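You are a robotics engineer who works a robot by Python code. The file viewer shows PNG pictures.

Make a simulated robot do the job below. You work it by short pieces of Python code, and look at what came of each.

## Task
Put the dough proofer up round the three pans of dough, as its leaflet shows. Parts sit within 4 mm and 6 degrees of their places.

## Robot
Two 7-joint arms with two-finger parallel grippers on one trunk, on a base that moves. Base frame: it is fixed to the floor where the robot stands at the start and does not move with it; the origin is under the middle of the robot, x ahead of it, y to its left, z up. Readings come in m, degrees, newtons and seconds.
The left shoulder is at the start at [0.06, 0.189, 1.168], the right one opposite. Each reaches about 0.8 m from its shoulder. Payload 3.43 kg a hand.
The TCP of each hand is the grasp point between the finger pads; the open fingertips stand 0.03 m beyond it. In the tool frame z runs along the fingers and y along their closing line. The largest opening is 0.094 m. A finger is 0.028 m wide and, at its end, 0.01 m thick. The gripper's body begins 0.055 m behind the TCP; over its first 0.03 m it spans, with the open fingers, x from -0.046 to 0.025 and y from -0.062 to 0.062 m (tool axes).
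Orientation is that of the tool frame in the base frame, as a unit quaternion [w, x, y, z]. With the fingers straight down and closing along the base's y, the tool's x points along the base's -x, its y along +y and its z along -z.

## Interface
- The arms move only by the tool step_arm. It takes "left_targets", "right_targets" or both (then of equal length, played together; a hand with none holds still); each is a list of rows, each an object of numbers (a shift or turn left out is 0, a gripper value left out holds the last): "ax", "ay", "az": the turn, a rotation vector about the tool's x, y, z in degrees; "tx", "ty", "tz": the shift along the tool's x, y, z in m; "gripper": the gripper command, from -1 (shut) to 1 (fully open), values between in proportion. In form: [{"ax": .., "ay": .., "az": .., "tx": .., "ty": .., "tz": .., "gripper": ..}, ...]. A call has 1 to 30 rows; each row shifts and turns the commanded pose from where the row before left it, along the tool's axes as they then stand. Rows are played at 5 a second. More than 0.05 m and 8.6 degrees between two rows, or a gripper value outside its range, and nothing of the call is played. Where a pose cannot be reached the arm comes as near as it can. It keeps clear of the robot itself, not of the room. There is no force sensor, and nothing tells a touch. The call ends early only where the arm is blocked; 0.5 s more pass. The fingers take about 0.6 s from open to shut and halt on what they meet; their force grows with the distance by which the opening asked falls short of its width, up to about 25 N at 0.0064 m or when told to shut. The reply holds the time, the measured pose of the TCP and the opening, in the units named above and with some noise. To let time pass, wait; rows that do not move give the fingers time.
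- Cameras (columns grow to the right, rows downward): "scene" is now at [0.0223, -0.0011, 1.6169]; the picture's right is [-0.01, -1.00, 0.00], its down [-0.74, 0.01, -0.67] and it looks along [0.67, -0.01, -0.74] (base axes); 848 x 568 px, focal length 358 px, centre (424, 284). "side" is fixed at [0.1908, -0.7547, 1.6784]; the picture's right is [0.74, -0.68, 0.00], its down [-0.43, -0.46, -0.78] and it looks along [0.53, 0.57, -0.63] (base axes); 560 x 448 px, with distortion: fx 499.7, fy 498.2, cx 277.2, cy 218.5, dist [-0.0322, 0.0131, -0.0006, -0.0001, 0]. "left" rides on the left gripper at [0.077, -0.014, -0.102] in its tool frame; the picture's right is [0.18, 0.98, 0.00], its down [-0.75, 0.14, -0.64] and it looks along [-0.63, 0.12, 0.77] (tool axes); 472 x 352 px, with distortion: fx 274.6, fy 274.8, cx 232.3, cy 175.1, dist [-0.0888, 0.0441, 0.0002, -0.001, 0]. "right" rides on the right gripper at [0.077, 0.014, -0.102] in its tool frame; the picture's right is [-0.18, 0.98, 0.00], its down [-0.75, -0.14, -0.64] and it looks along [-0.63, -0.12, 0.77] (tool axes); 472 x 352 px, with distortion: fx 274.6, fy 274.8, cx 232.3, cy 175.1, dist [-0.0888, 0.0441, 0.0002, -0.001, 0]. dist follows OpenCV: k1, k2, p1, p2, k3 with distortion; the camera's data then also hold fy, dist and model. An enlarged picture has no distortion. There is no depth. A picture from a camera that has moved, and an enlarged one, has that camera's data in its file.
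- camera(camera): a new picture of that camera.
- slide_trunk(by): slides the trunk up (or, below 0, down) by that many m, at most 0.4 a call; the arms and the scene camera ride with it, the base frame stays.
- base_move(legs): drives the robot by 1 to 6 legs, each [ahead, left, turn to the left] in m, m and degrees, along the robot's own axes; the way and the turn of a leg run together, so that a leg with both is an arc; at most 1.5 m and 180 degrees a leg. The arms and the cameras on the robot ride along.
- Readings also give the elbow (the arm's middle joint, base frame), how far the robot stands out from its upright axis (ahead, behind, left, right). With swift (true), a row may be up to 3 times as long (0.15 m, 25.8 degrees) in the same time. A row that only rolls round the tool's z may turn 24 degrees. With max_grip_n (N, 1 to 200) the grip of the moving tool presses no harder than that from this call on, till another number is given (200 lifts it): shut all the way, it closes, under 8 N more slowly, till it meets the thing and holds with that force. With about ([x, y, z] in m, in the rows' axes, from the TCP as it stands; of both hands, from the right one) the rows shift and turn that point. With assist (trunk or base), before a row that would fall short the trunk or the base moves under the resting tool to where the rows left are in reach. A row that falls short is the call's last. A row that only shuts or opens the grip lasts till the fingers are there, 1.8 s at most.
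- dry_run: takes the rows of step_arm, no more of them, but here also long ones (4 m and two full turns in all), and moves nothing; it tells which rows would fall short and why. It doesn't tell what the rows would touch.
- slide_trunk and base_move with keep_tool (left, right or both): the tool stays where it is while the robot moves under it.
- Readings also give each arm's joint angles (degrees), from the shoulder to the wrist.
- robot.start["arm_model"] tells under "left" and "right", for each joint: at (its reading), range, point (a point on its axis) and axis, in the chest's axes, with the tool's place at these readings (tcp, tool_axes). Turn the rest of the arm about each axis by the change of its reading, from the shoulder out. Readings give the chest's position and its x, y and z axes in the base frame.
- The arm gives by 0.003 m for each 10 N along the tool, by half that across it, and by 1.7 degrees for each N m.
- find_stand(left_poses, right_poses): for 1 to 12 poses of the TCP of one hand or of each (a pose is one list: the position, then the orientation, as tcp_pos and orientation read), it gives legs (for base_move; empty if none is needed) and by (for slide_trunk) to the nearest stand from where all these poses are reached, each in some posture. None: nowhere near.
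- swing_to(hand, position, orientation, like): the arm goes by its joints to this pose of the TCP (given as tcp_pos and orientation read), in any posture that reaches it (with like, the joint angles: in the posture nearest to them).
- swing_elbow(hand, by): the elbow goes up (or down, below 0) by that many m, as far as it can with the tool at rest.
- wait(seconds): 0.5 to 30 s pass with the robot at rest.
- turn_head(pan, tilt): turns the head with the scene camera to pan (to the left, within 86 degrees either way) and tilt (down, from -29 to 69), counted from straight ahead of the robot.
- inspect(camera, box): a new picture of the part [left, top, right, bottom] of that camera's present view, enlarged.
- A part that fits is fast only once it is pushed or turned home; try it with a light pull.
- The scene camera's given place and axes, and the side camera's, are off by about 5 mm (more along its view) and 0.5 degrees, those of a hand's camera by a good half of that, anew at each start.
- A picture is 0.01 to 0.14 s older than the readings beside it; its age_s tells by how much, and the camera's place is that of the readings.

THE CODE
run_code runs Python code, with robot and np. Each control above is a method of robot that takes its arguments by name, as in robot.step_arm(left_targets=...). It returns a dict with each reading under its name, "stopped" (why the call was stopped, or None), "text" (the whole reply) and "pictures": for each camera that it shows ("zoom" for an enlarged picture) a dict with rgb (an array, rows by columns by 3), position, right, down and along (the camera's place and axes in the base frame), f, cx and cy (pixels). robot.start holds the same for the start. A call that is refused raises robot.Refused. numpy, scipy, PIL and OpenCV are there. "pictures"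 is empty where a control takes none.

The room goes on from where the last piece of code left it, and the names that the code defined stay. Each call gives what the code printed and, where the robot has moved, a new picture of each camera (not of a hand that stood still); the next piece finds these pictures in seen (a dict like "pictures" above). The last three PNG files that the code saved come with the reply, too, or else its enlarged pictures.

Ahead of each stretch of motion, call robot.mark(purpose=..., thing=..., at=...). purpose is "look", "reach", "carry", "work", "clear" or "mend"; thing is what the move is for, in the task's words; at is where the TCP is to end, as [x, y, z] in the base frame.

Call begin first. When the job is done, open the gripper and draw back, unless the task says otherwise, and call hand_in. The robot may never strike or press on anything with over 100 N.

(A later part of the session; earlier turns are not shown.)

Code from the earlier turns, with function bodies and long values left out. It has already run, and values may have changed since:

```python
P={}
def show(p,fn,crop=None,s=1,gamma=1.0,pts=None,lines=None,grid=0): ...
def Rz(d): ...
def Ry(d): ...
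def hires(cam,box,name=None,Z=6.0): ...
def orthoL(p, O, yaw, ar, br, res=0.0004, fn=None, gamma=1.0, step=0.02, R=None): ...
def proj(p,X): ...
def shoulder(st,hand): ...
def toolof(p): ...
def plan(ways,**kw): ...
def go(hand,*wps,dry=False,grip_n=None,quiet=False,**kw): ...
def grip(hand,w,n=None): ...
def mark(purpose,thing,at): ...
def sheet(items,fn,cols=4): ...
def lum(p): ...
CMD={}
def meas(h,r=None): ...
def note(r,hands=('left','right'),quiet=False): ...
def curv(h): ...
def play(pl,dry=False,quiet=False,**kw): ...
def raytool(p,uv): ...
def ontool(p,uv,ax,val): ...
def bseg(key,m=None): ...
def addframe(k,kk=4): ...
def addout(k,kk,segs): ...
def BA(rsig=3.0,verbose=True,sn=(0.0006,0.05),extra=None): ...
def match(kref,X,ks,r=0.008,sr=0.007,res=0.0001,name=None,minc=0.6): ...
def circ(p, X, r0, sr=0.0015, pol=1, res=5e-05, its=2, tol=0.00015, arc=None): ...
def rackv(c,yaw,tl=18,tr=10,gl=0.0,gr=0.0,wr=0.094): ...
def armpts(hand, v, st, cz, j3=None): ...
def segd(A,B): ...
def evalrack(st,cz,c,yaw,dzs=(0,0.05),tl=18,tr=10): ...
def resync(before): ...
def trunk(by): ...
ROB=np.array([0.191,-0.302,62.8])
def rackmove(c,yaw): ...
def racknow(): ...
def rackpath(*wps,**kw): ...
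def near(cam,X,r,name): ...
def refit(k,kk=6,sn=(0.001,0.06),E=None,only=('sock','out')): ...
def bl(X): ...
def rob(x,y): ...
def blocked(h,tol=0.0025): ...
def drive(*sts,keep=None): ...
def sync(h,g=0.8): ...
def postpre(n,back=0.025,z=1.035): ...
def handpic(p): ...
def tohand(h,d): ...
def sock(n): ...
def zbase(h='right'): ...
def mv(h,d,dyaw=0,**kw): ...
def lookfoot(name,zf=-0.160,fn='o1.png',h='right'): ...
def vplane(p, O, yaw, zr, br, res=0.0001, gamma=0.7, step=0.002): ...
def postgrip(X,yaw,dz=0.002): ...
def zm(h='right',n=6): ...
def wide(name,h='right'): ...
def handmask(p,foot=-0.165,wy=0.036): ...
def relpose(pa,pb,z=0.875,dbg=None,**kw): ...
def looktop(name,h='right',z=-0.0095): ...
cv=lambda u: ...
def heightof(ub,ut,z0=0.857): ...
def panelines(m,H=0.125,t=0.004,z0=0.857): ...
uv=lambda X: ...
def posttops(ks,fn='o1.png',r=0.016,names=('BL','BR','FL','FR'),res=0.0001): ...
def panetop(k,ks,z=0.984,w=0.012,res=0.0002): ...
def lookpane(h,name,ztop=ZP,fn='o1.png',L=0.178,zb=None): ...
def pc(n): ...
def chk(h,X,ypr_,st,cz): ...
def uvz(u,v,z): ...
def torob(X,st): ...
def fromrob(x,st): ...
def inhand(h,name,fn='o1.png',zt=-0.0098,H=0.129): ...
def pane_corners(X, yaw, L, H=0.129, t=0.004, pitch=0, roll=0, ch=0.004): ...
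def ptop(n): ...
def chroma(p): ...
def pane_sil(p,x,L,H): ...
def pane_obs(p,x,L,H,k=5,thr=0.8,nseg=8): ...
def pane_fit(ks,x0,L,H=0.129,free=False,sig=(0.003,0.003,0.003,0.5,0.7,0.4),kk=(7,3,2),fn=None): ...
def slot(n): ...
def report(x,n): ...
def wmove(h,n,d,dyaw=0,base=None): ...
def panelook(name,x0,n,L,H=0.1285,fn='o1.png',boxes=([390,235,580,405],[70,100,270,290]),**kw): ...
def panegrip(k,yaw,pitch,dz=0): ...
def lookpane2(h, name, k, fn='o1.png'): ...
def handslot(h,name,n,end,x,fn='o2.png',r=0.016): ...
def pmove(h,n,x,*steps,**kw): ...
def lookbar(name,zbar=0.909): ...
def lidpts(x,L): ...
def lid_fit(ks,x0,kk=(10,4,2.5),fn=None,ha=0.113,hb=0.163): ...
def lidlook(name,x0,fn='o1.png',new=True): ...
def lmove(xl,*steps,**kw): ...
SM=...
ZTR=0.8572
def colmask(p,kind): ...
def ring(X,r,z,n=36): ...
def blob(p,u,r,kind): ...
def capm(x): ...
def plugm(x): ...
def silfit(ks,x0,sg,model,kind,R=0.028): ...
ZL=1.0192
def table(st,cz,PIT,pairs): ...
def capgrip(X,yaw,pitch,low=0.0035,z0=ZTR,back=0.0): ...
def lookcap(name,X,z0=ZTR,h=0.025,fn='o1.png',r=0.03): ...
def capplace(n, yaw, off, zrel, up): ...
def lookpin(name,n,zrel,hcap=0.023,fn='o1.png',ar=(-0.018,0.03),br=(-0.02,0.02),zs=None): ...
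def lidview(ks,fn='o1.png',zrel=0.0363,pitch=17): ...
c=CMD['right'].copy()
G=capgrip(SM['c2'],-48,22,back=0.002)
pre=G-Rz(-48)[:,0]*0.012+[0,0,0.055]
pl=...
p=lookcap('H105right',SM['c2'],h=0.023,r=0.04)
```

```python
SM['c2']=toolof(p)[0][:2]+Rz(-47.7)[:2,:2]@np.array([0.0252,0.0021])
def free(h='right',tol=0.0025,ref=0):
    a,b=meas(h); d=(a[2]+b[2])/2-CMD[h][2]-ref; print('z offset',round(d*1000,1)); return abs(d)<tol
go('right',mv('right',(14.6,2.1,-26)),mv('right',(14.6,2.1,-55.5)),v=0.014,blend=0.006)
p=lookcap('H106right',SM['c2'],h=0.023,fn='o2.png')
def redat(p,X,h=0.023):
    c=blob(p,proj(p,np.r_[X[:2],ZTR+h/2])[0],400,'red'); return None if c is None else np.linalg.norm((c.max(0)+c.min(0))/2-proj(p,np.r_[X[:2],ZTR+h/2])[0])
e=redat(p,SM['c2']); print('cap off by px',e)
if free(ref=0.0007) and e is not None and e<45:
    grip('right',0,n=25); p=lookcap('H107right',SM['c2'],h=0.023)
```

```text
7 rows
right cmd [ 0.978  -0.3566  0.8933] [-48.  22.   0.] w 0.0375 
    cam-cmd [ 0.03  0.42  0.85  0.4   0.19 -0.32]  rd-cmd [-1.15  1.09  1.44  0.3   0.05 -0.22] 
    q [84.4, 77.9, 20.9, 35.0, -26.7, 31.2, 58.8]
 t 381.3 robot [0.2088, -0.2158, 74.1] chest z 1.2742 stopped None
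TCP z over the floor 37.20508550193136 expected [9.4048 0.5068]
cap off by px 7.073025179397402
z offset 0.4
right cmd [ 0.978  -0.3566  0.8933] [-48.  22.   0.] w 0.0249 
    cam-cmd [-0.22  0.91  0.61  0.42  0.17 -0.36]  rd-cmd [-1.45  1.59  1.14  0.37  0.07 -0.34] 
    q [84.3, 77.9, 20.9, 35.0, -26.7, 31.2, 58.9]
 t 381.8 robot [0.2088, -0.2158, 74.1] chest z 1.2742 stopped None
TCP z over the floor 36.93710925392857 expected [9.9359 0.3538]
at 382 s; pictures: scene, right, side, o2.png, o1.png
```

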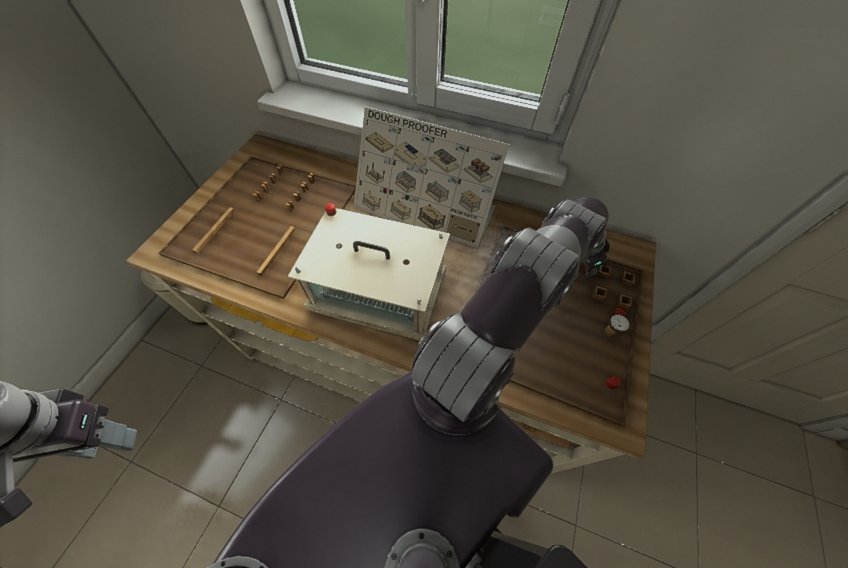

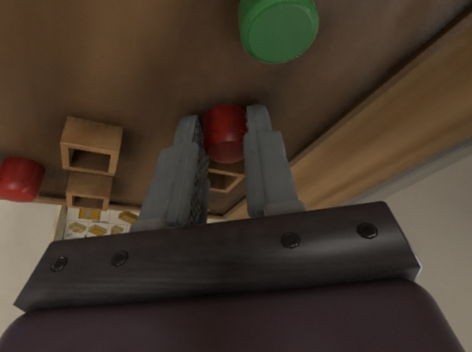

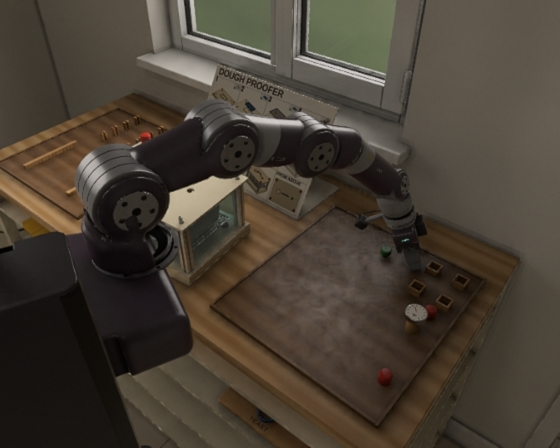

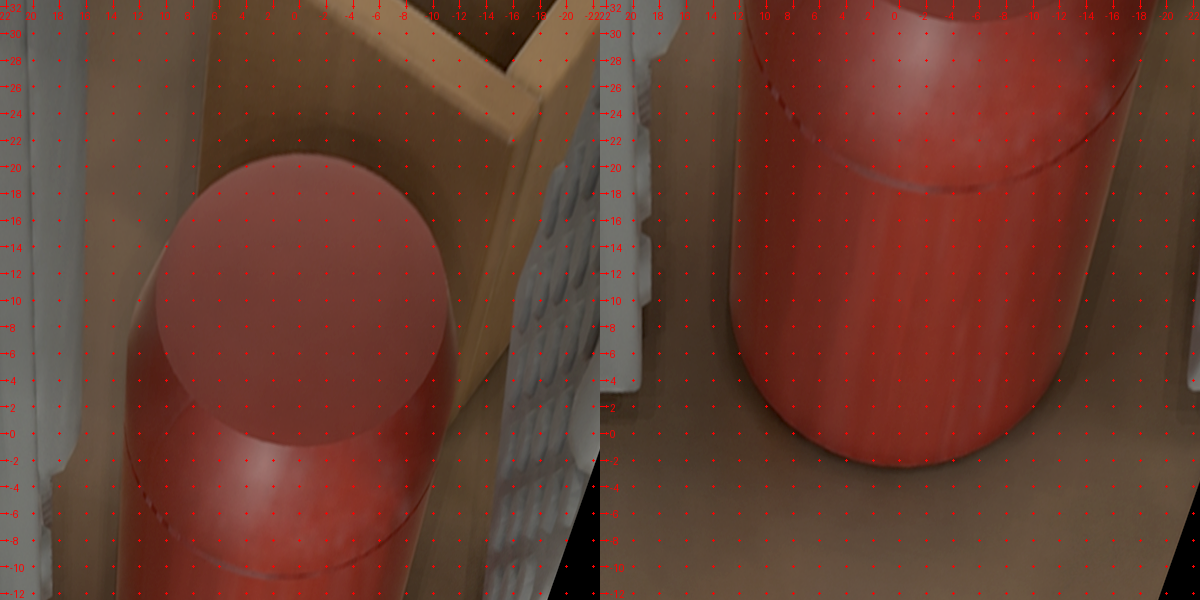

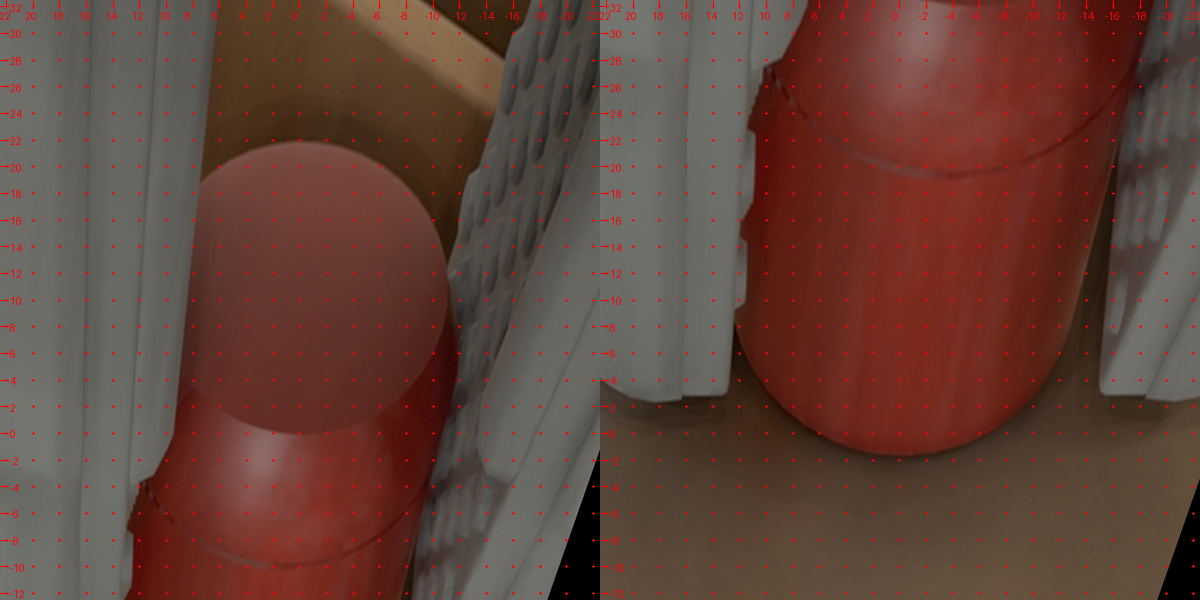

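```python
c=CMD['right'].copy(); yw=28; ZR=0.0369
T=capplace('FL',yw,0.011,ZR,0.030)-np.array([-0.0012,0.0018,-0.0005])
pl=plan({'right':[(c[0]-0.002,c[1]+0.002,0.95),(0.86,-0.15,1.09,-33),(0.76,-0.01,1.125,-15),(T[0]+0.04,T[1]-0.035,1.12,yw-3),(T[0],T[1],T[2]+0.012,yw),(T[0],T[1],T[2],yw)]},v=0.04,w=8,blend=0.02)
r=play(pl,dry=True); assert 'every row' in r['text']
for row in pl['right'][1][::3]: print(row[:4].round(3),chk('right',row[:3],row[3:5],ROB,1.274))
mark('carry','cap',(T[0],T[1],1.056)); play(pl)
p=lookpin('H108right','FL',ZR)
```

```text
25 rows; dry: every row is in reach
[  0.978  -0.356   0.906 -48.   ]  0.0 [84, 78, 14, 45, -28, 29, 61]
[  0.95   -0.308   0.982 -44.589]  0.0 [80, 54, 26, 61, -34, 25, 68]
[  0.901  -0.221   1.041 -38.237]  0.0 [70, 35, 32, 79, -41, 23, 79]
[  0.848  -0.133   1.094 -30.872]  0.0 [57, 17, 42, 84, -38, 27, 80]
[  0.782  -0.041   1.117 -18.988]  0.0 [42, 10, 39, 95, -40, 27, 86]
[ 0.704  0.044  1.124 -4.709]  0.0 [25, 5, 41, 99, -41, 28, 90]
[ 0.621  0.124  1.122 10.724]  0.0 [7, 7, 40, 98, -41, 28, 91]
[ 0.537  0.204  1.116 25.353]  0.0 [-7, 17, 34, 92, -38, 30, 88]
[ 0.504  0.233  1.087 28.   ]  0.0 [-12, 24, 34, 86, -39, 30, 92]
25 rows
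right cmd [0.5036 0.2334 1.0866] [28. 22.  0.] w 0.0249 
    cam-cmd [-0.62  1.88 -2.1   0.36 -0.22 -0.58]  rd-cmd [ 0.17  2.15 -1.3   0.39 -0.35 -0.49] 
    q [-11.8, 17.1, 47.9, 74.9, -35.1, 33.5, 86.2]
 t 387.9 robot [0.2088, -0.2158, 74.1] chest z 1.2739 stopped None
rim over lid 28.8 expected [10.45  0.14] pitch [21.78 -0.58]
at 388 s; pictures: scene, right, side, o1.png
```

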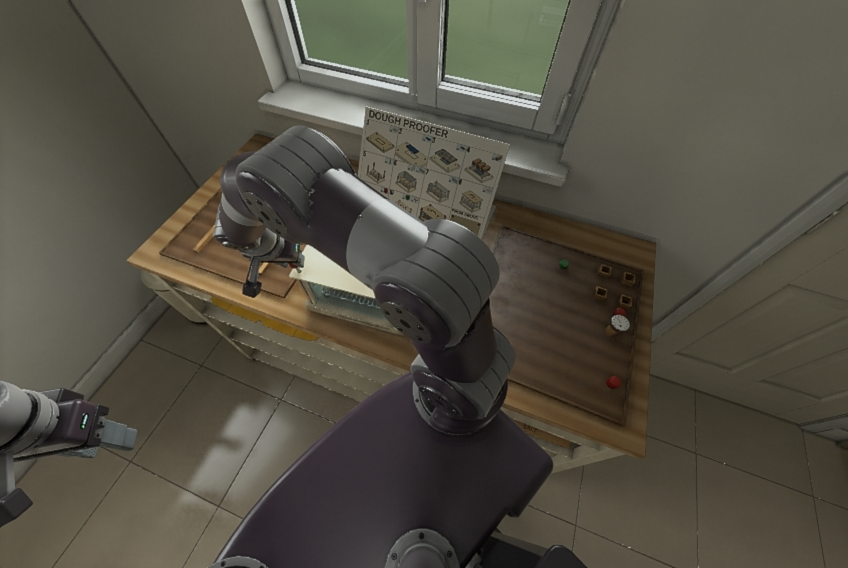

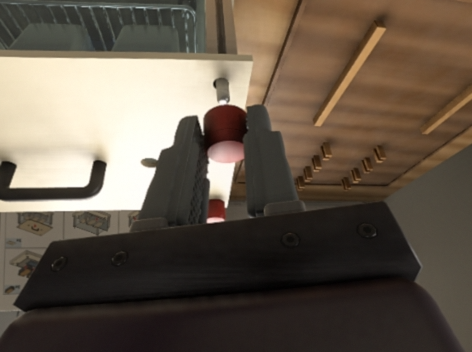

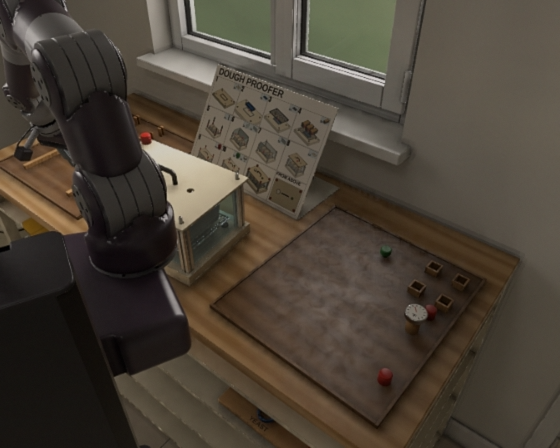

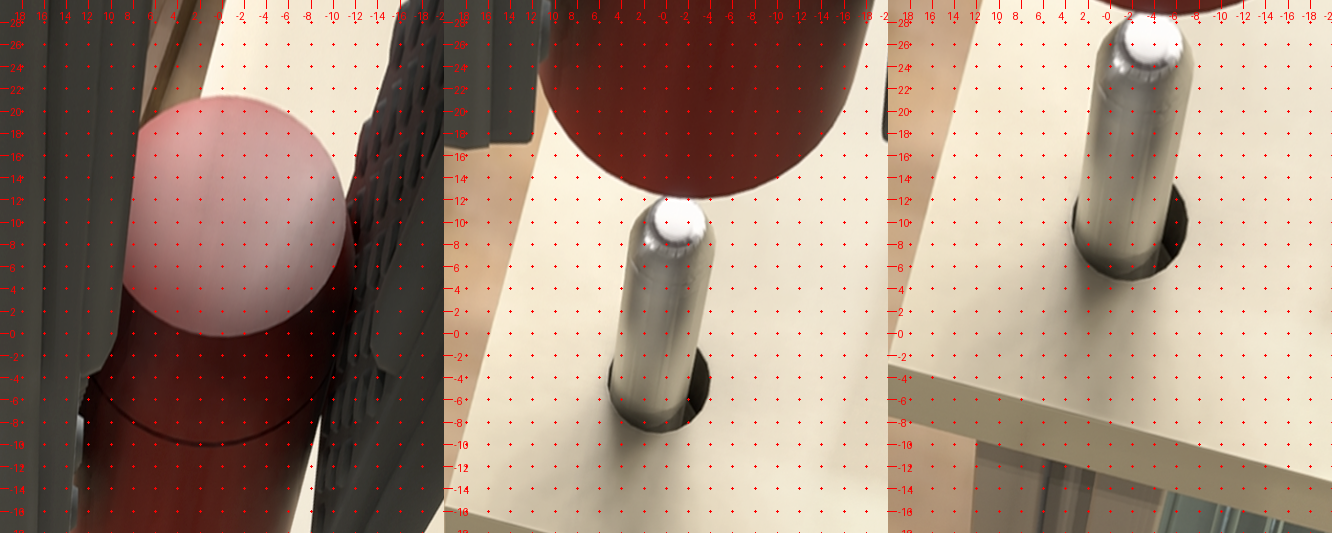

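```python
def zmeas(h='right'):
    a,b=meas(h); return (a[2]+b[2])/2
def seatcap(tag,da,db,gap,zrel,pitch,thing='cap',first=19):
    off=zmeas()-CMD['right'][2]
    go('right',mv('right',(da,db,-(first-9))),mv('right',(da,db,-first)),v=0.005,blend=0.001,ease=(0,1),quiet=True)
    if not free(ref=off,tol=0.0022): print('held up at the mouth'); return False
    c=CMD['right'].copy(); mark('work',thing,(c[0],c[1],ZL+zrel))
    go('right',mv('right',(0,0,-(gap-first)+1)),mv('right',(0,0,-(gap-first)-7)),v=0.004,blend=0.001,ease=(0,1),quiet=True)
    z1=zmeas(); wide(tag+'b'); print('stop: rim over lid %.1f, press %.0f N'%((z1-zrel-ZL)*1000,(z1-CMD['right'][2]-off)/0.0003))
    if z1-zrel-ZL>0.003: return False
    up=(z1-off-CMD['right'][2])*1000+3.2
    go('right',mv('right',(0,0,up)),v=0.004,ease=(0,1),quiet=True)
    z2=zmeas(); wide(tag+'c'); print('pull: hand rose %.1f of 3.2'%((z2-z1)*1000))
    lidview([tag+'b',tag+'c'],zrel=zrel,pitch=pitch); return True
seatcap('W2',-0.4,-1.0,28.8,ZR,22)
```

```text
z offset 0.1
stop: rim over lid 0.5, press 25 N
pull: hand rose 2.2 of 3.2
at 391 s; pictures: scene, right, side, o1.png
```

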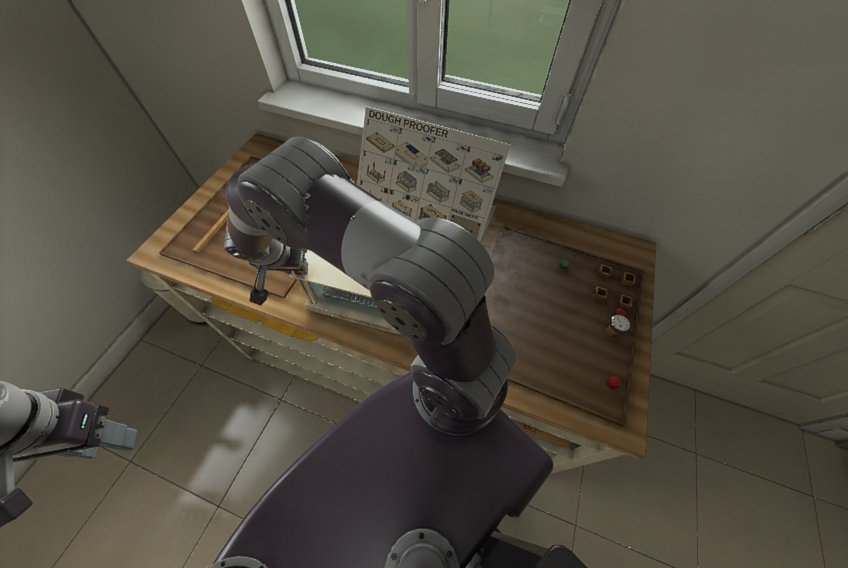

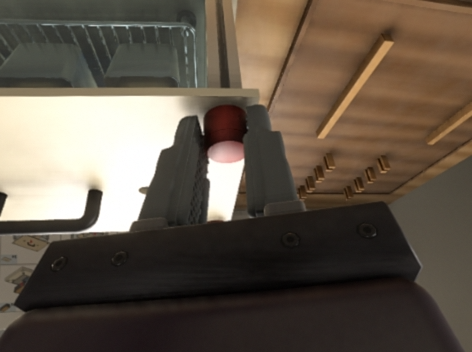

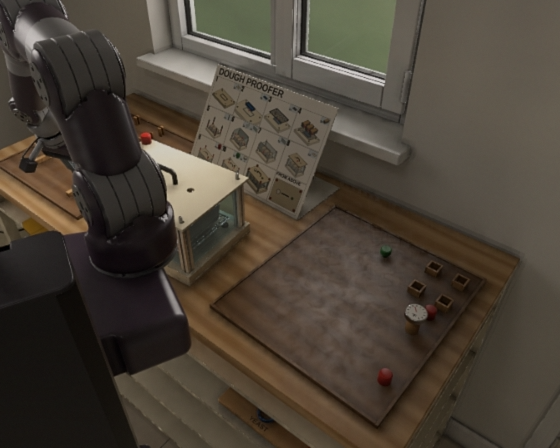

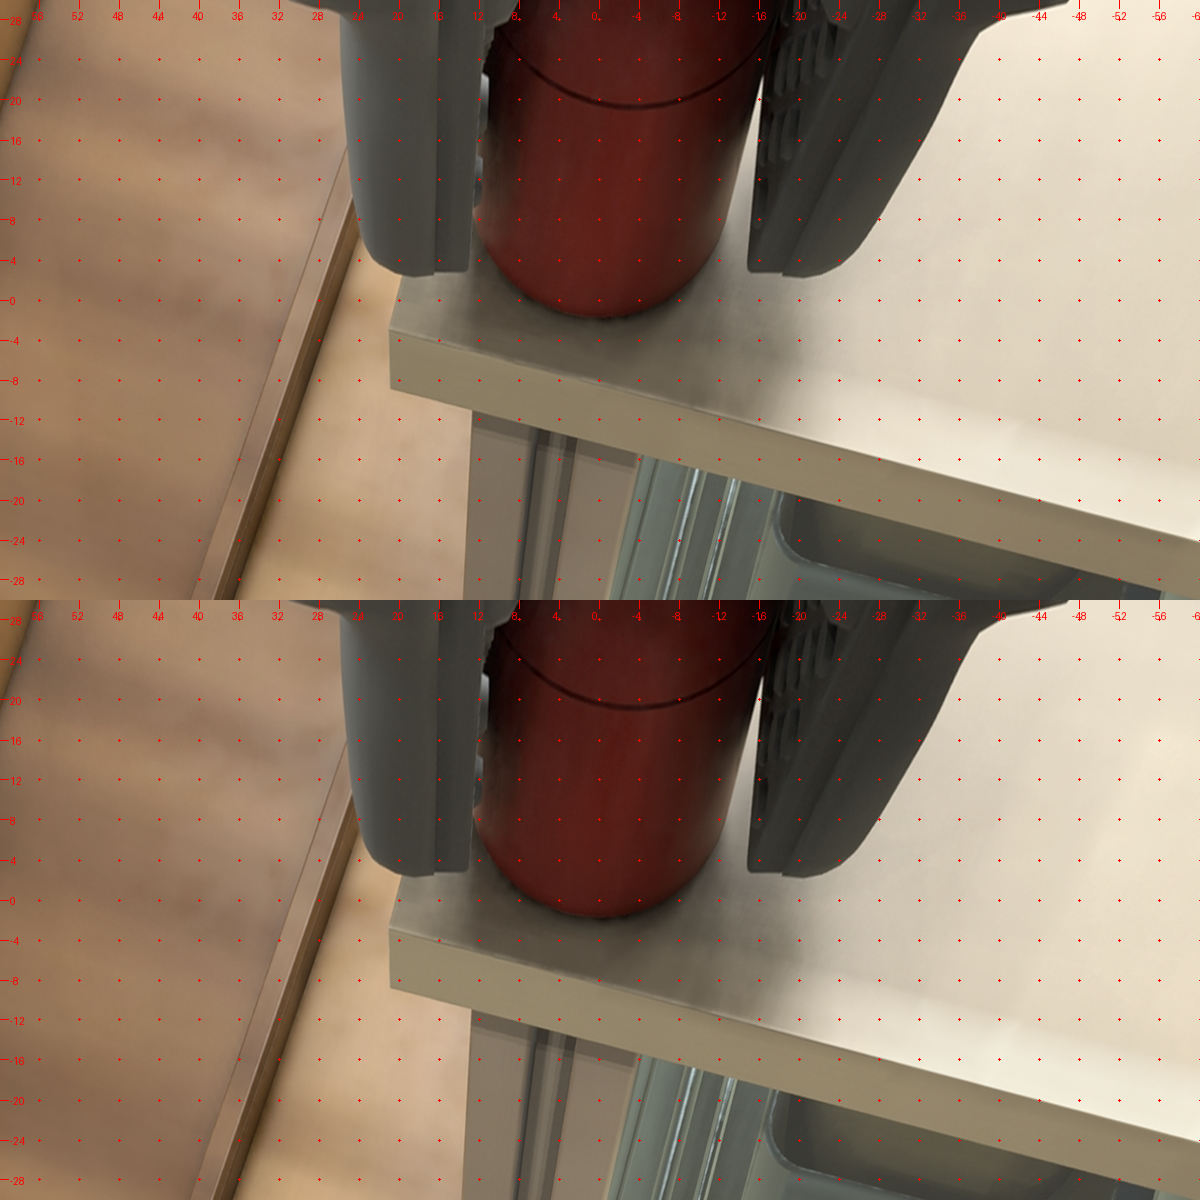

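```python
go('right',mv('right',(0,0,-4.3)),v=0.004,ease=(0,0))
c=CMD['right'].copy()
mark('clear','cap',(c[0],c[1],1.12))
grip('right',0.038)
print(meas('right'))
p=hires('side',[200,150,460,380],'s_tr'); 
for n in ['c3','c4','plug','th']: print(n,proj(P['s_tr'],np.r_[SM[n],ZTR]))
show(p,'o2.png') if False else None
```

```text
2 rows
right cmd [0.5037 0.2323 1.0572] [28. 22.  0.] w 0.0249 
    cam-cmd [-0.84  3.2  -0.47  0.25 -0.24 -0.11]  rd-cmd [-1.35  2.62 -1.11  0.06 -0.28 -0.08] 
    q [-11.5, 19.6, 50.7, 72.9, -38.3, 30.3, 90.0]
 t 391.9 robot [0.2088, -0.2158, 74.1] chest z 1.2737 stopped None
right cmd [0.5037 0.2323 1.0572] [28. 22.  0.] w 0.0382 
    cam-cmd [-1.47  3.17 -1.08  0.07 -0.13 -0.02]  rd-cmd [-0.95  2.02  0.09  0.06 -0.28 -0.08] 
    q [-11.5, 19.6, 50.8, 72.9, -38.5, 30.2, 90.2]
 t 392.7 robot [0.2088, -0.2159, 74.1] chest z 1.2738 stopped None
(array([ 0.5023,  0.2355,  1.0561, 28.067 , 21.8708, -0.0247]), array([ 0.5028,  0.2343,  1.0573, 28.06  , 21.7207, -0.0825]))
c3 [[1368.3476  990.6487]]
c4 [[1103.7923 1374.7647]]
plug [[1101.9773  630.7394]]
th [[1263.7224 1072.4537]]
at 393 s; pictures: scene, right, side, 3503_zoom.png, 3504_zoom.png, 3505_zoom.png
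```

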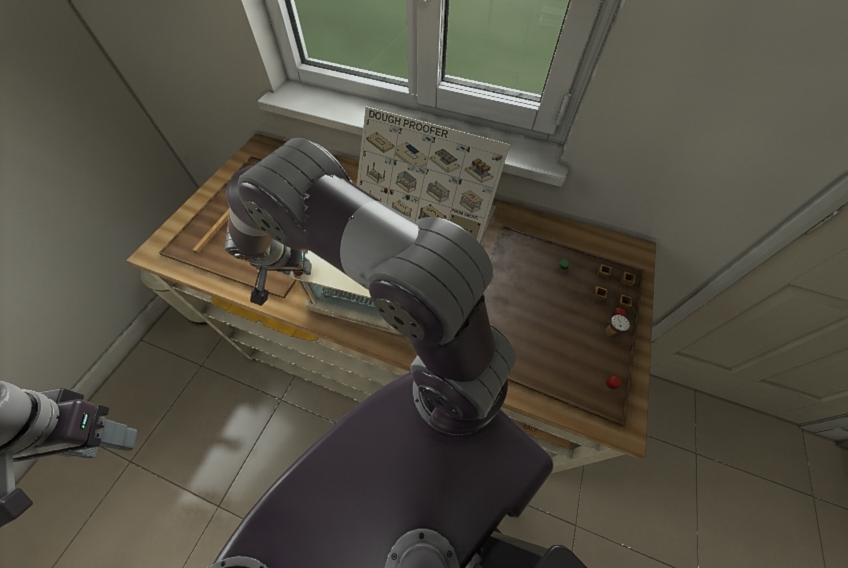

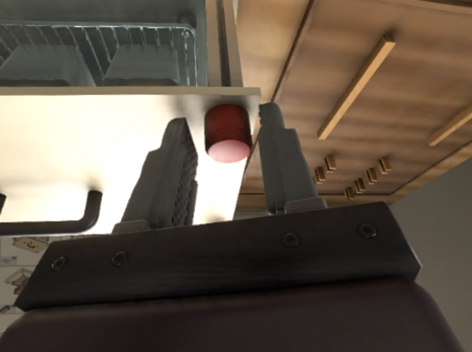

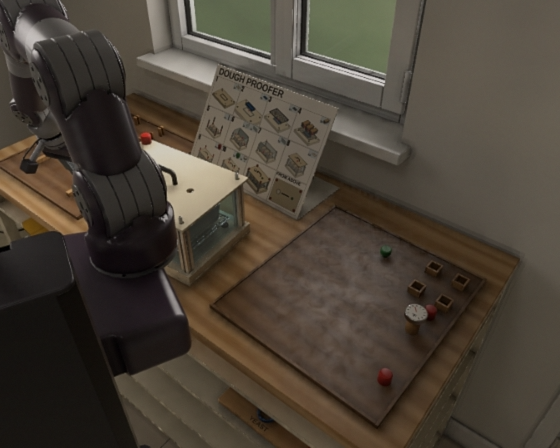

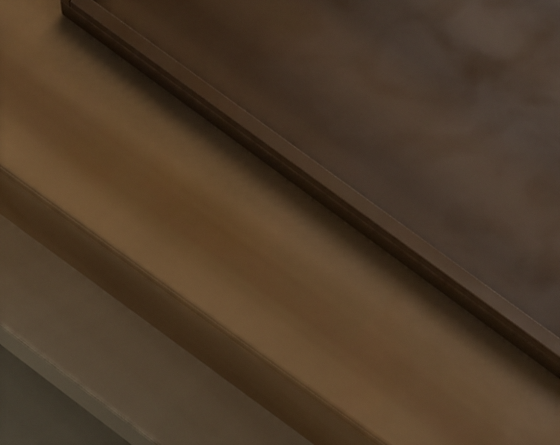

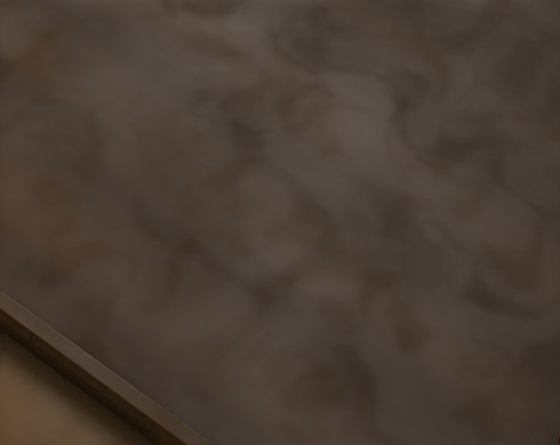

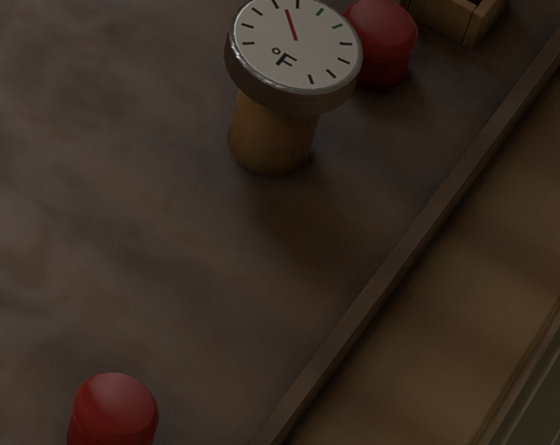

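```python
yaw,pitch=-5,5
G=capgrip(SM['c3'],yaw,pitch); pre=G-Rz(yaw)[:,0]*0.004+[0,0,0.060]; print(G,pre)
c=CMD['right'].copy()
pl=plan({'right':[(c[0],c[1],1.105,28,22,0,0.038),(0.53,0.20,1.125,26,20,0,0.038),(0.70,-0.10,1.125,10,10,0,0.038),(0.83,-0.38,1.04,yaw,pitch,0,0.038),(*pre,yaw,pitch,0,0.038)]},v=0.15,blend=0.04)
play(pl,dry=True)
S=pl['right'][1]; print(S[:,:5].round(3))
print(shoulder('right') if callable(shoulder) else shoulder)
```

```text
[ 0.8816 -0.4739  0.8918] [ 0.8776 -0.4735  0.9518]
9 rows; dry: every row is in reach
[[ 0.508  0.227  1.103 27.687 21.687]
 [ 0.551  0.163  1.125 24.001 18.751]
 [ 0.616  0.049  1.125 17.946 14.966]
 [ 0.68  -0.065  1.125 11.891 11.182]
 [ 0.74  -0.187  1.099  5.361  8.454]
 [ 0.798 -0.311  1.061 -1.329  6.224]
 [ 0.84  -0.4    1.02  -4.969  5.01 ]
 [ 0.865 -0.449  0.975 -5.     5.   ]
 [ 0.878 -0.474  0.952 -5.     5.   ]]
Traceback (most recent call last):
  File "code185", line 7, in <module>
    print(shoulder('right') if callable(shoulder) else shoulder)
          ~~~~~~~~^^^^^^^^^
TypeError: shoulder() missing 1 required positional argument: 'hand'
at 393 s; pictures: scene, side
```

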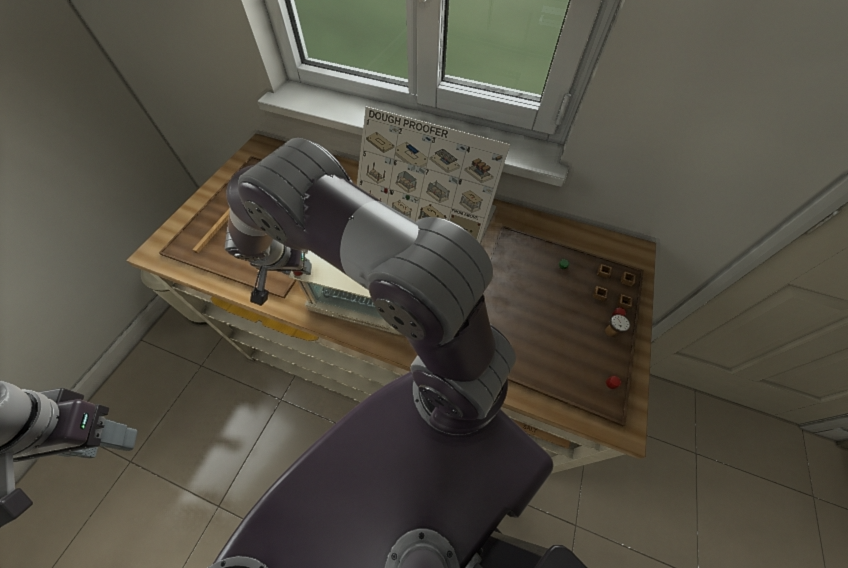

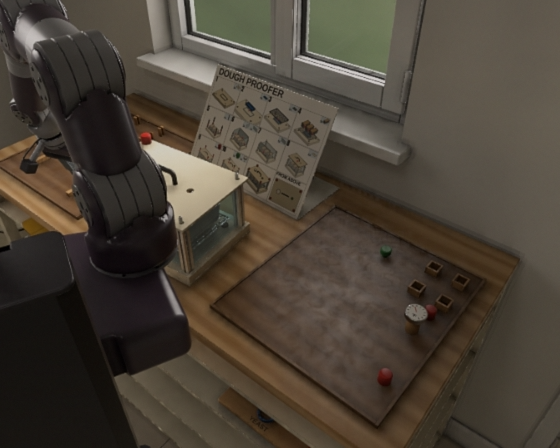

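```python
pl=plan({'right':[(c[0],c[1],1.105,28,22,0,0.038),(0.53,0.20,1.125,26,20,0,0.038),(0.70,-0.10,1.125,10,10,0,0.038),(0.85,-0.42,1.03,yaw,pitch,0,0.038),(*pre,yaw,pitch,0,0.038)]},v=0.04,blend=0.02)
play(pl,dry=True)
S=pl['right'][1]; print(S[:,:5].round(3))
```

```text
25 rows; dry: every row is in reach
[[ 0.504  0.232  1.071 28.    22.   ]
 [ 0.505  0.231  1.097 27.907 21.907]
 [ 0.524  0.207  1.12  26.433 20.454]
 [ 0.545  0.174  1.125 24.588 19.118]
 [ 0.565  0.139  1.125 22.738 17.961]
 [ 0.584  0.104  1.125 20.888 16.805]
 [ 0.604  0.069  1.125 19.039 15.649]
 [ 0.624  0.035  1.125 17.189 14.493]
 [ 0.643  0.     1.125 15.339 13.337]
 [ 0.663 -0.035  1.125 13.489 12.181]
 [ 0.683 -0.069  1.125 11.639 11.024]
 [ 0.702 -0.104  1.123  9.823  9.981]
 [ 0.718 -0.139  1.113  8.17   9.39 ]
 [ 0.735 -0.174  1.103  6.535  8.845]
 [ 0.751 -0.209  1.093  4.901  8.3  ]
 [ 0.767 -0.244  1.082  3.267  7.756]
 [ 0.784 -0.278  1.072  1.633  7.211]
 [ 0.8   -0.313  1.062 -0.001  6.666]
 [ 0.816 -0.348  1.051 -1.635  6.122]
 [ 0.833 -0.383  1.041 -3.269  5.577]
 [ 0.849 -0.417  1.028 -4.757  5.081]
 [ 0.861 -0.441  0.999 -5.     5.   ]
 [ 0.869 -0.457  0.975 -5.     5.   ]
 [ 0.875 -0.468  0.96  -5.     5.   ]
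 [ 0.878 -0.474  0.952 -5.     5.   ]]
at 393 s; pictures: scene, side
```

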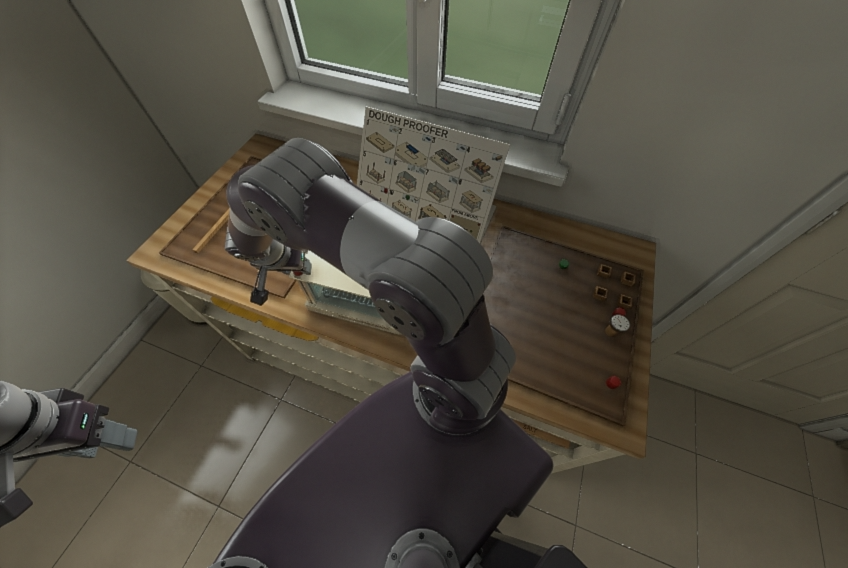

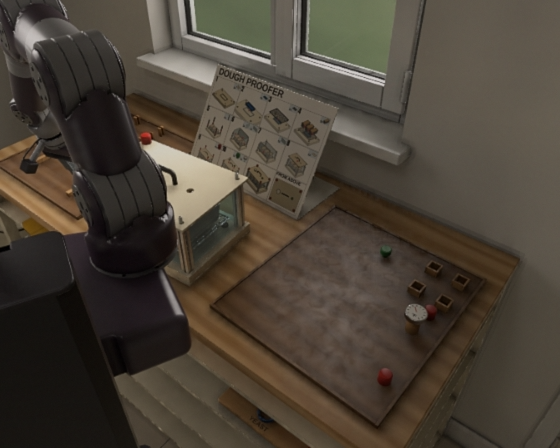

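```python
mark('reach','cap',G)
play(pl)
p=lookcap('c3a',SM['c3'],h=0.023)
```

```text
25 rows
right cmd [ 0.8776 -0.4735  0.9518] [-5.  5.  0.] w 0.0382 
    cam-cmd [ 1.65 -1.27  0.09  0.12 -0.19 -0.33]  rd-cmd [ 0.17 -0.58  0.19  0.19 -0.17 -0.14] 
    q [104.7, 65.8, 19.1, 49.3, 3.0, 41.4, -27.7]
 t 398.6 robot [0.2088, -0.2158, 74.1] chest z 1.2764 stopped None
TCP z over the floor 94.75002875071658 expected [4.1017 1.1147]
at 399 s; pictures: scene, right, side, o1.png
```

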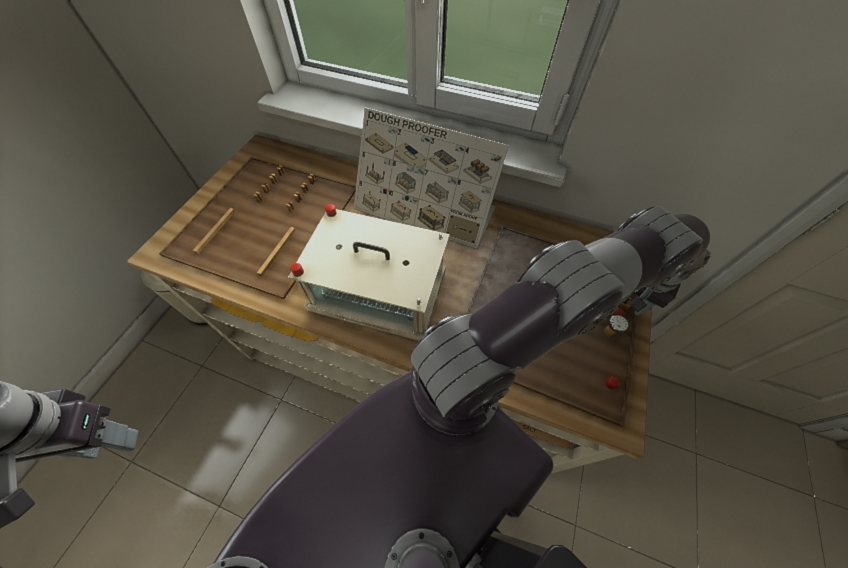

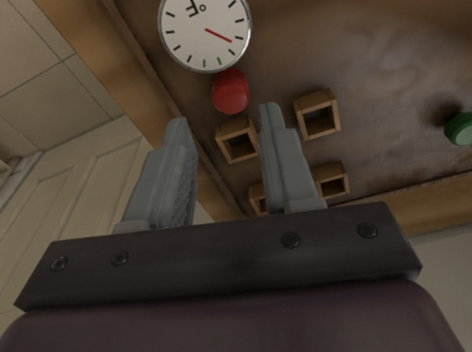

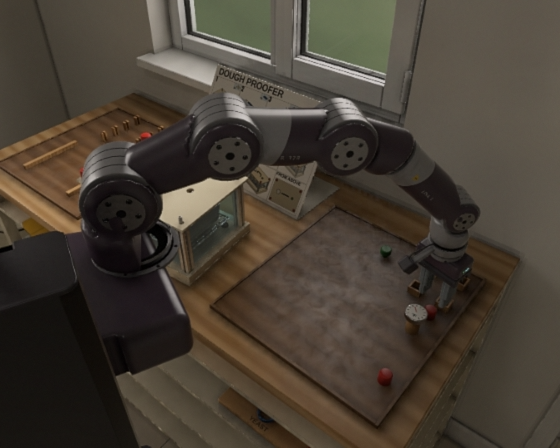

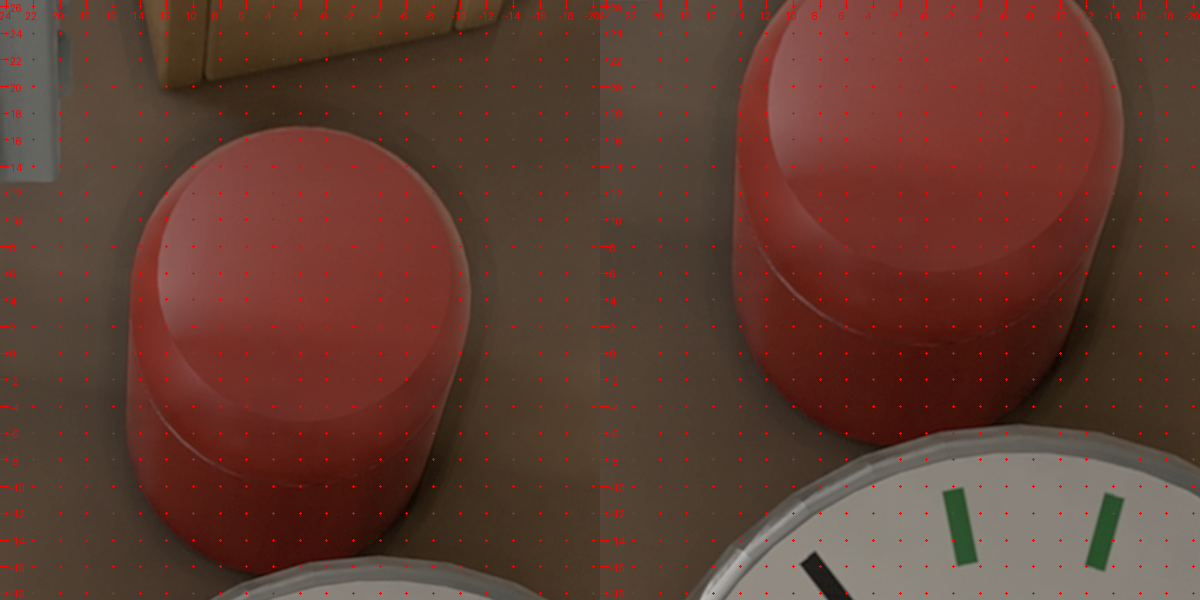

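```python
hires('right',[140,0,280,110],'th_a'); wide('c3w'); 
off0=zmeas()-CMD['right'][2]
go('right',mv('right',(3.9,1.7,-26)),mv('right',(3.9,1.7,-60.0)),v=0.014,blend=0.006)
ok=free(ref=off0)
p=near('right',[np.r_[SM['c3'],ZTR],np.r_[SM['c3'],ZTR+0.023]],60,'c3b'); d=redat(p,SM['c3']); print(d)
if ok:
    grip('right',0,n=25); p=lookcap('c3c',SM['c3'],h=0.023)
```

```text
7 rows
right cmd [ 0.8817 -0.4722  0.8918] [-5.  5.  0.] w 0.0382 
    cam-cmd [ 0.09  0.5  -0.72  0.13 -0.3  -0.11]  rd-cmd [-0.77  1.57  0.69  0.19 -0.29 -0.15] 
    q [104.1, 77.7, 16.2, 41.1, 3.0, 40.5, -27.2]
 t 400.6 robot [0.2088, -0.2158, 74.1] chest z 1.2763 stopped None
z offset -0.2
58.920221987802236
right cmd [ 0.8817 -0.4722  0.8918] [-5.  5.  0.] w 0.0251 
    cam-cmd [-0.49  0.36 -0.7   0.13 -0.35 -0.08]  rd-cmd [-1.87  1.37  1.49  0.19 -0.29 -0.15] 
    q [104.2, 77.7, 16.2, 41.2, 3.0, 40.5, -27.3]
 t 401.1 robot [0.2088, -0.2158, 74.1] chest z 1.2763 stopped None
TCP z over the floor 35.00280696365432 expected [ 2.4705 -2.0195]
at 401 s; pictures: scene, right, side, o1.png
```

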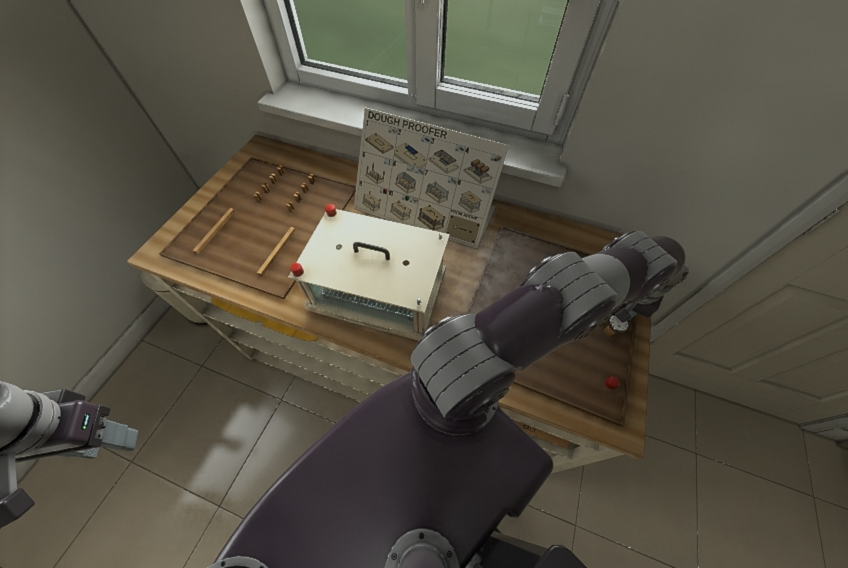

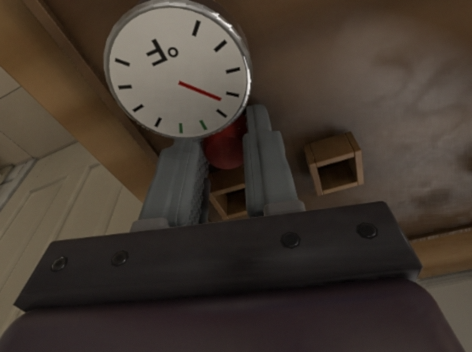

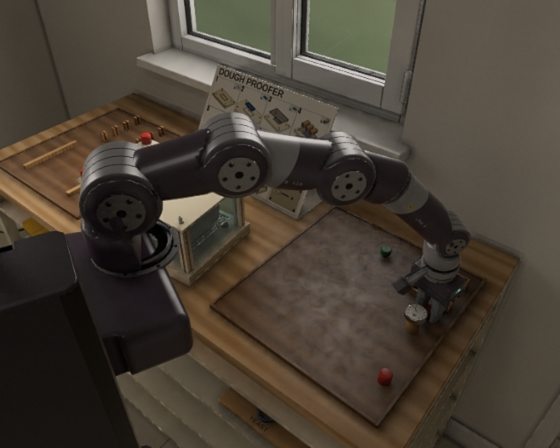

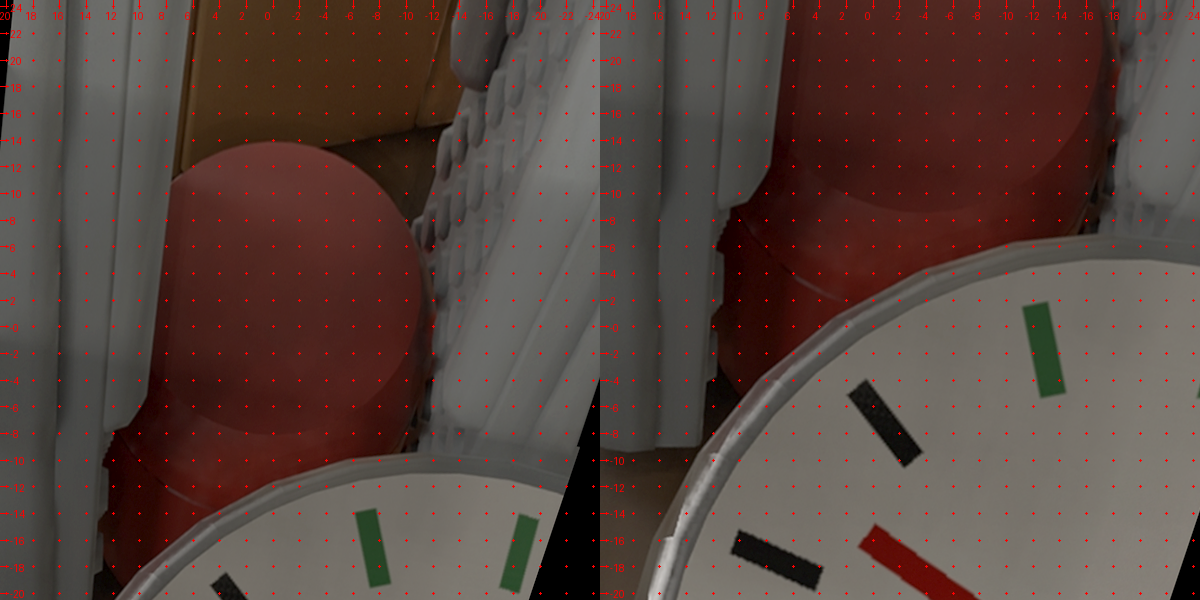

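```python
wide('c3gw'); hires('right',[90,0,270,150],'th_b')
off,zrel=0.0029,0.0350
ROBn=(0.2088,-0.2158,74.1)
for y in (0,15,30,45,60):
    T=capplace('BR',y,off,zrel,0.030); print('BR',y,chk('right',T,(y,5),ROBn,1.276),'|',chk('right',T-[0,0,0.03],(y,5),ROBn,1.276))
for y in (-60,-30,0,15,45,75,105):
    T=capplace('FR',y,0,zrel,0.030); print('FR',y,chk('right',T,(y,0),ROBn,1.276),'|',chk('right',T-[0,0,0.03],(y,0),ROBn,1.276))
for y in (-60,-45,-30,0,15):
    T=capgrip(SM['c4'],y,0); print('c4',y,chk('right',T,(y,0),ROBn,1.276))
```

```text
BR 0  0.0 [42, 27, 23, 95, -5, 30, 37] |  0.0 [42, 31, 25, 94, -6, 26, 38]
BR 15  0.0 [43, 27, 23, 96, -3, 29, 19] |  0.0 [43, 30, 25, 94, -3, 25, 20]
BR 30  0.0 [43, 27, 23, 96, 0, 29, 1] |  0.0 [43, 30, 25, 95, 0, 25, 1]
BR 45  0.0 [44, 27, 23, 96, 3, 29, -17] |  0.0 [44, 30, 25, 94, 3, 25, -18]
BR 60  0.0 [45, 27, 23, 95, 5, 30, -35] |  0.0 [45, 30, 25, 94, 6, 26, -36]
FR -60  0.0 [30, 3, 34, 126, 0, 16, 104] |  0.0 [30, 8, 37, 124, 0, 10, 104]
FR -30  0.0 [30, 3, 34, 126, 0, 16, 74] |  0.0 [30, 8, 37, 124, 0, 10, 74]
FR 0  0.0 [30, 3, 35, 126, 0, 16, 44] |  0.0 [30, 8, 37, 124, 0, 10, 44]
FR 15  0.0 [30, 3, 34, 126, 0, 16, 29] |  0.0 [30, 8, 37, 124, 0, 10, 29]
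FR 45  0.0 [30, 4, 33, 127, 0, 16, -1] |  0.0 [30, 8, 37, 124, 0, 10, -1]
FR 75  0.0 [30, 4, 33, 127, 0, 16, -31] |  0.0 [30, 8, 37, 124, 0, 10, -31]
FR 105  0.0 [30, -1, 40, 123, 0, 18, -61] |  0.0 [30, 8, 37, 124, 0, 10, -61]
c4 -60  0.0 [120, 57, 28, 77, 0, 18, 14]
c4 -45  0.0 [120, 57, 28, 77, 0, 18, -1]
c4 -30  0.0 [120, 57, 28, 77, 0, 18, -16]
c4 0  0.0 [120, 57, 28, 77, 0, 18, -46]
c4 15  0.0 [120, 57, 28, 77, 0, 18, -61]
at 401 s; pictures: 3608_zoom.png, 3609_zoom.png, 3610_zoom.png
```

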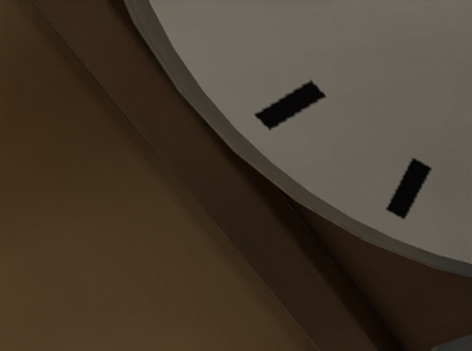

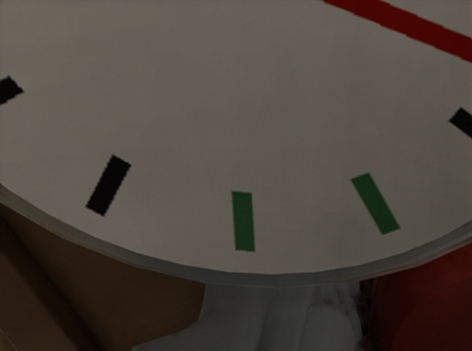

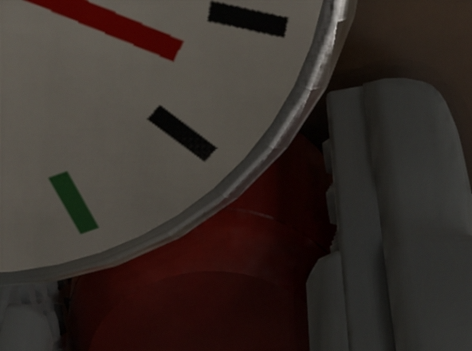

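```python
yaw=13
T=capplace('BR',yaw,off,zrel,0.030)-np.array([-0.0008,0.0012,-0.0003]); c=CMD['right'].copy(); print(T)
pl=plan({'right':[(c[0],c[1],0.985,-5,5),(0.80,-0.16,1.11,8,5),(T[0],T[1]-0.004,1.112,yaw,5),(*T,yaw,5)]},v=0.04,blend=[0.03,0.05,0.02])
r=play(pl,dry=True); print(pl['right'][1][:,:5].round(3))
if 'every row' in r['text']:
    mark('carry','cap',np.r_[T[:2],ZL+zrel]); play(pl)
    p=lookpin('c3p','BR',zrel)
```

```text
[0.7619 0.0003 1.0845]
18 rows; dry: every row is in reach
[[ 0.882 -0.472  0.905 -5.     5.   ]
 [ 0.882 -0.472  0.931 -5.     5.   ]
 [ 0.881 -0.47   0.971 -4.904  5.   ]
 [ 0.874 -0.443  0.997 -3.774  5.   ]
 [ 0.865 -0.407  1.011 -2.284  5.   ]
 [ 0.855 -0.371  1.025 -0.795  5.   ]
 [ 0.846 -0.335  1.04   0.695  5.   ]
 [ 0.837 -0.3    1.054  2.185  5.   ]
 [ 0.827 -0.264  1.068  3.674  5.   ]
 [ 0.818 -0.228  1.083  5.164  5.   ]
 [ 0.808 -0.192  1.097  6.649  5.   ]
 [ 0.799 -0.155  1.106  8.07   5.   ]
 [ 0.789 -0.117  1.11   9.383  5.   ]
 [ 0.78  -0.078  1.111 10.617  5.   ]
 [ 0.771 -0.04   1.112 11.849  5.   ]
 [ 0.764 -0.011  1.11  12.759  5.   ]
 [ 0.762 -0.001  1.094 13.     5.   ]
 [ 0.762  0.     1.084 13.     5.   ]]
18 rows
right cmd [0.7619 0.0003 1.0845] [13.  5.  0.] w 0.0247 
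    cam-cmd [-2.4   2.05 -0.65 -0.07 -0.34 -0.22]  rd-cmd [-0.98  1.54  0.1  -0.12 -0.31 -0.3 ] 
    q [43.0, 21.1, 33.3, 89.8, -3.3, 31.4, 21.1]
 t 405.9 robot [0.2088, -0.2158, 74.1] chest z 1.2768 stopped None
rim over lid 30.0 expected [ 4.27 -1.18] pitch [ 4.66 -0.22]
at 406 s; pictures: scene, right, side, o1.png
```

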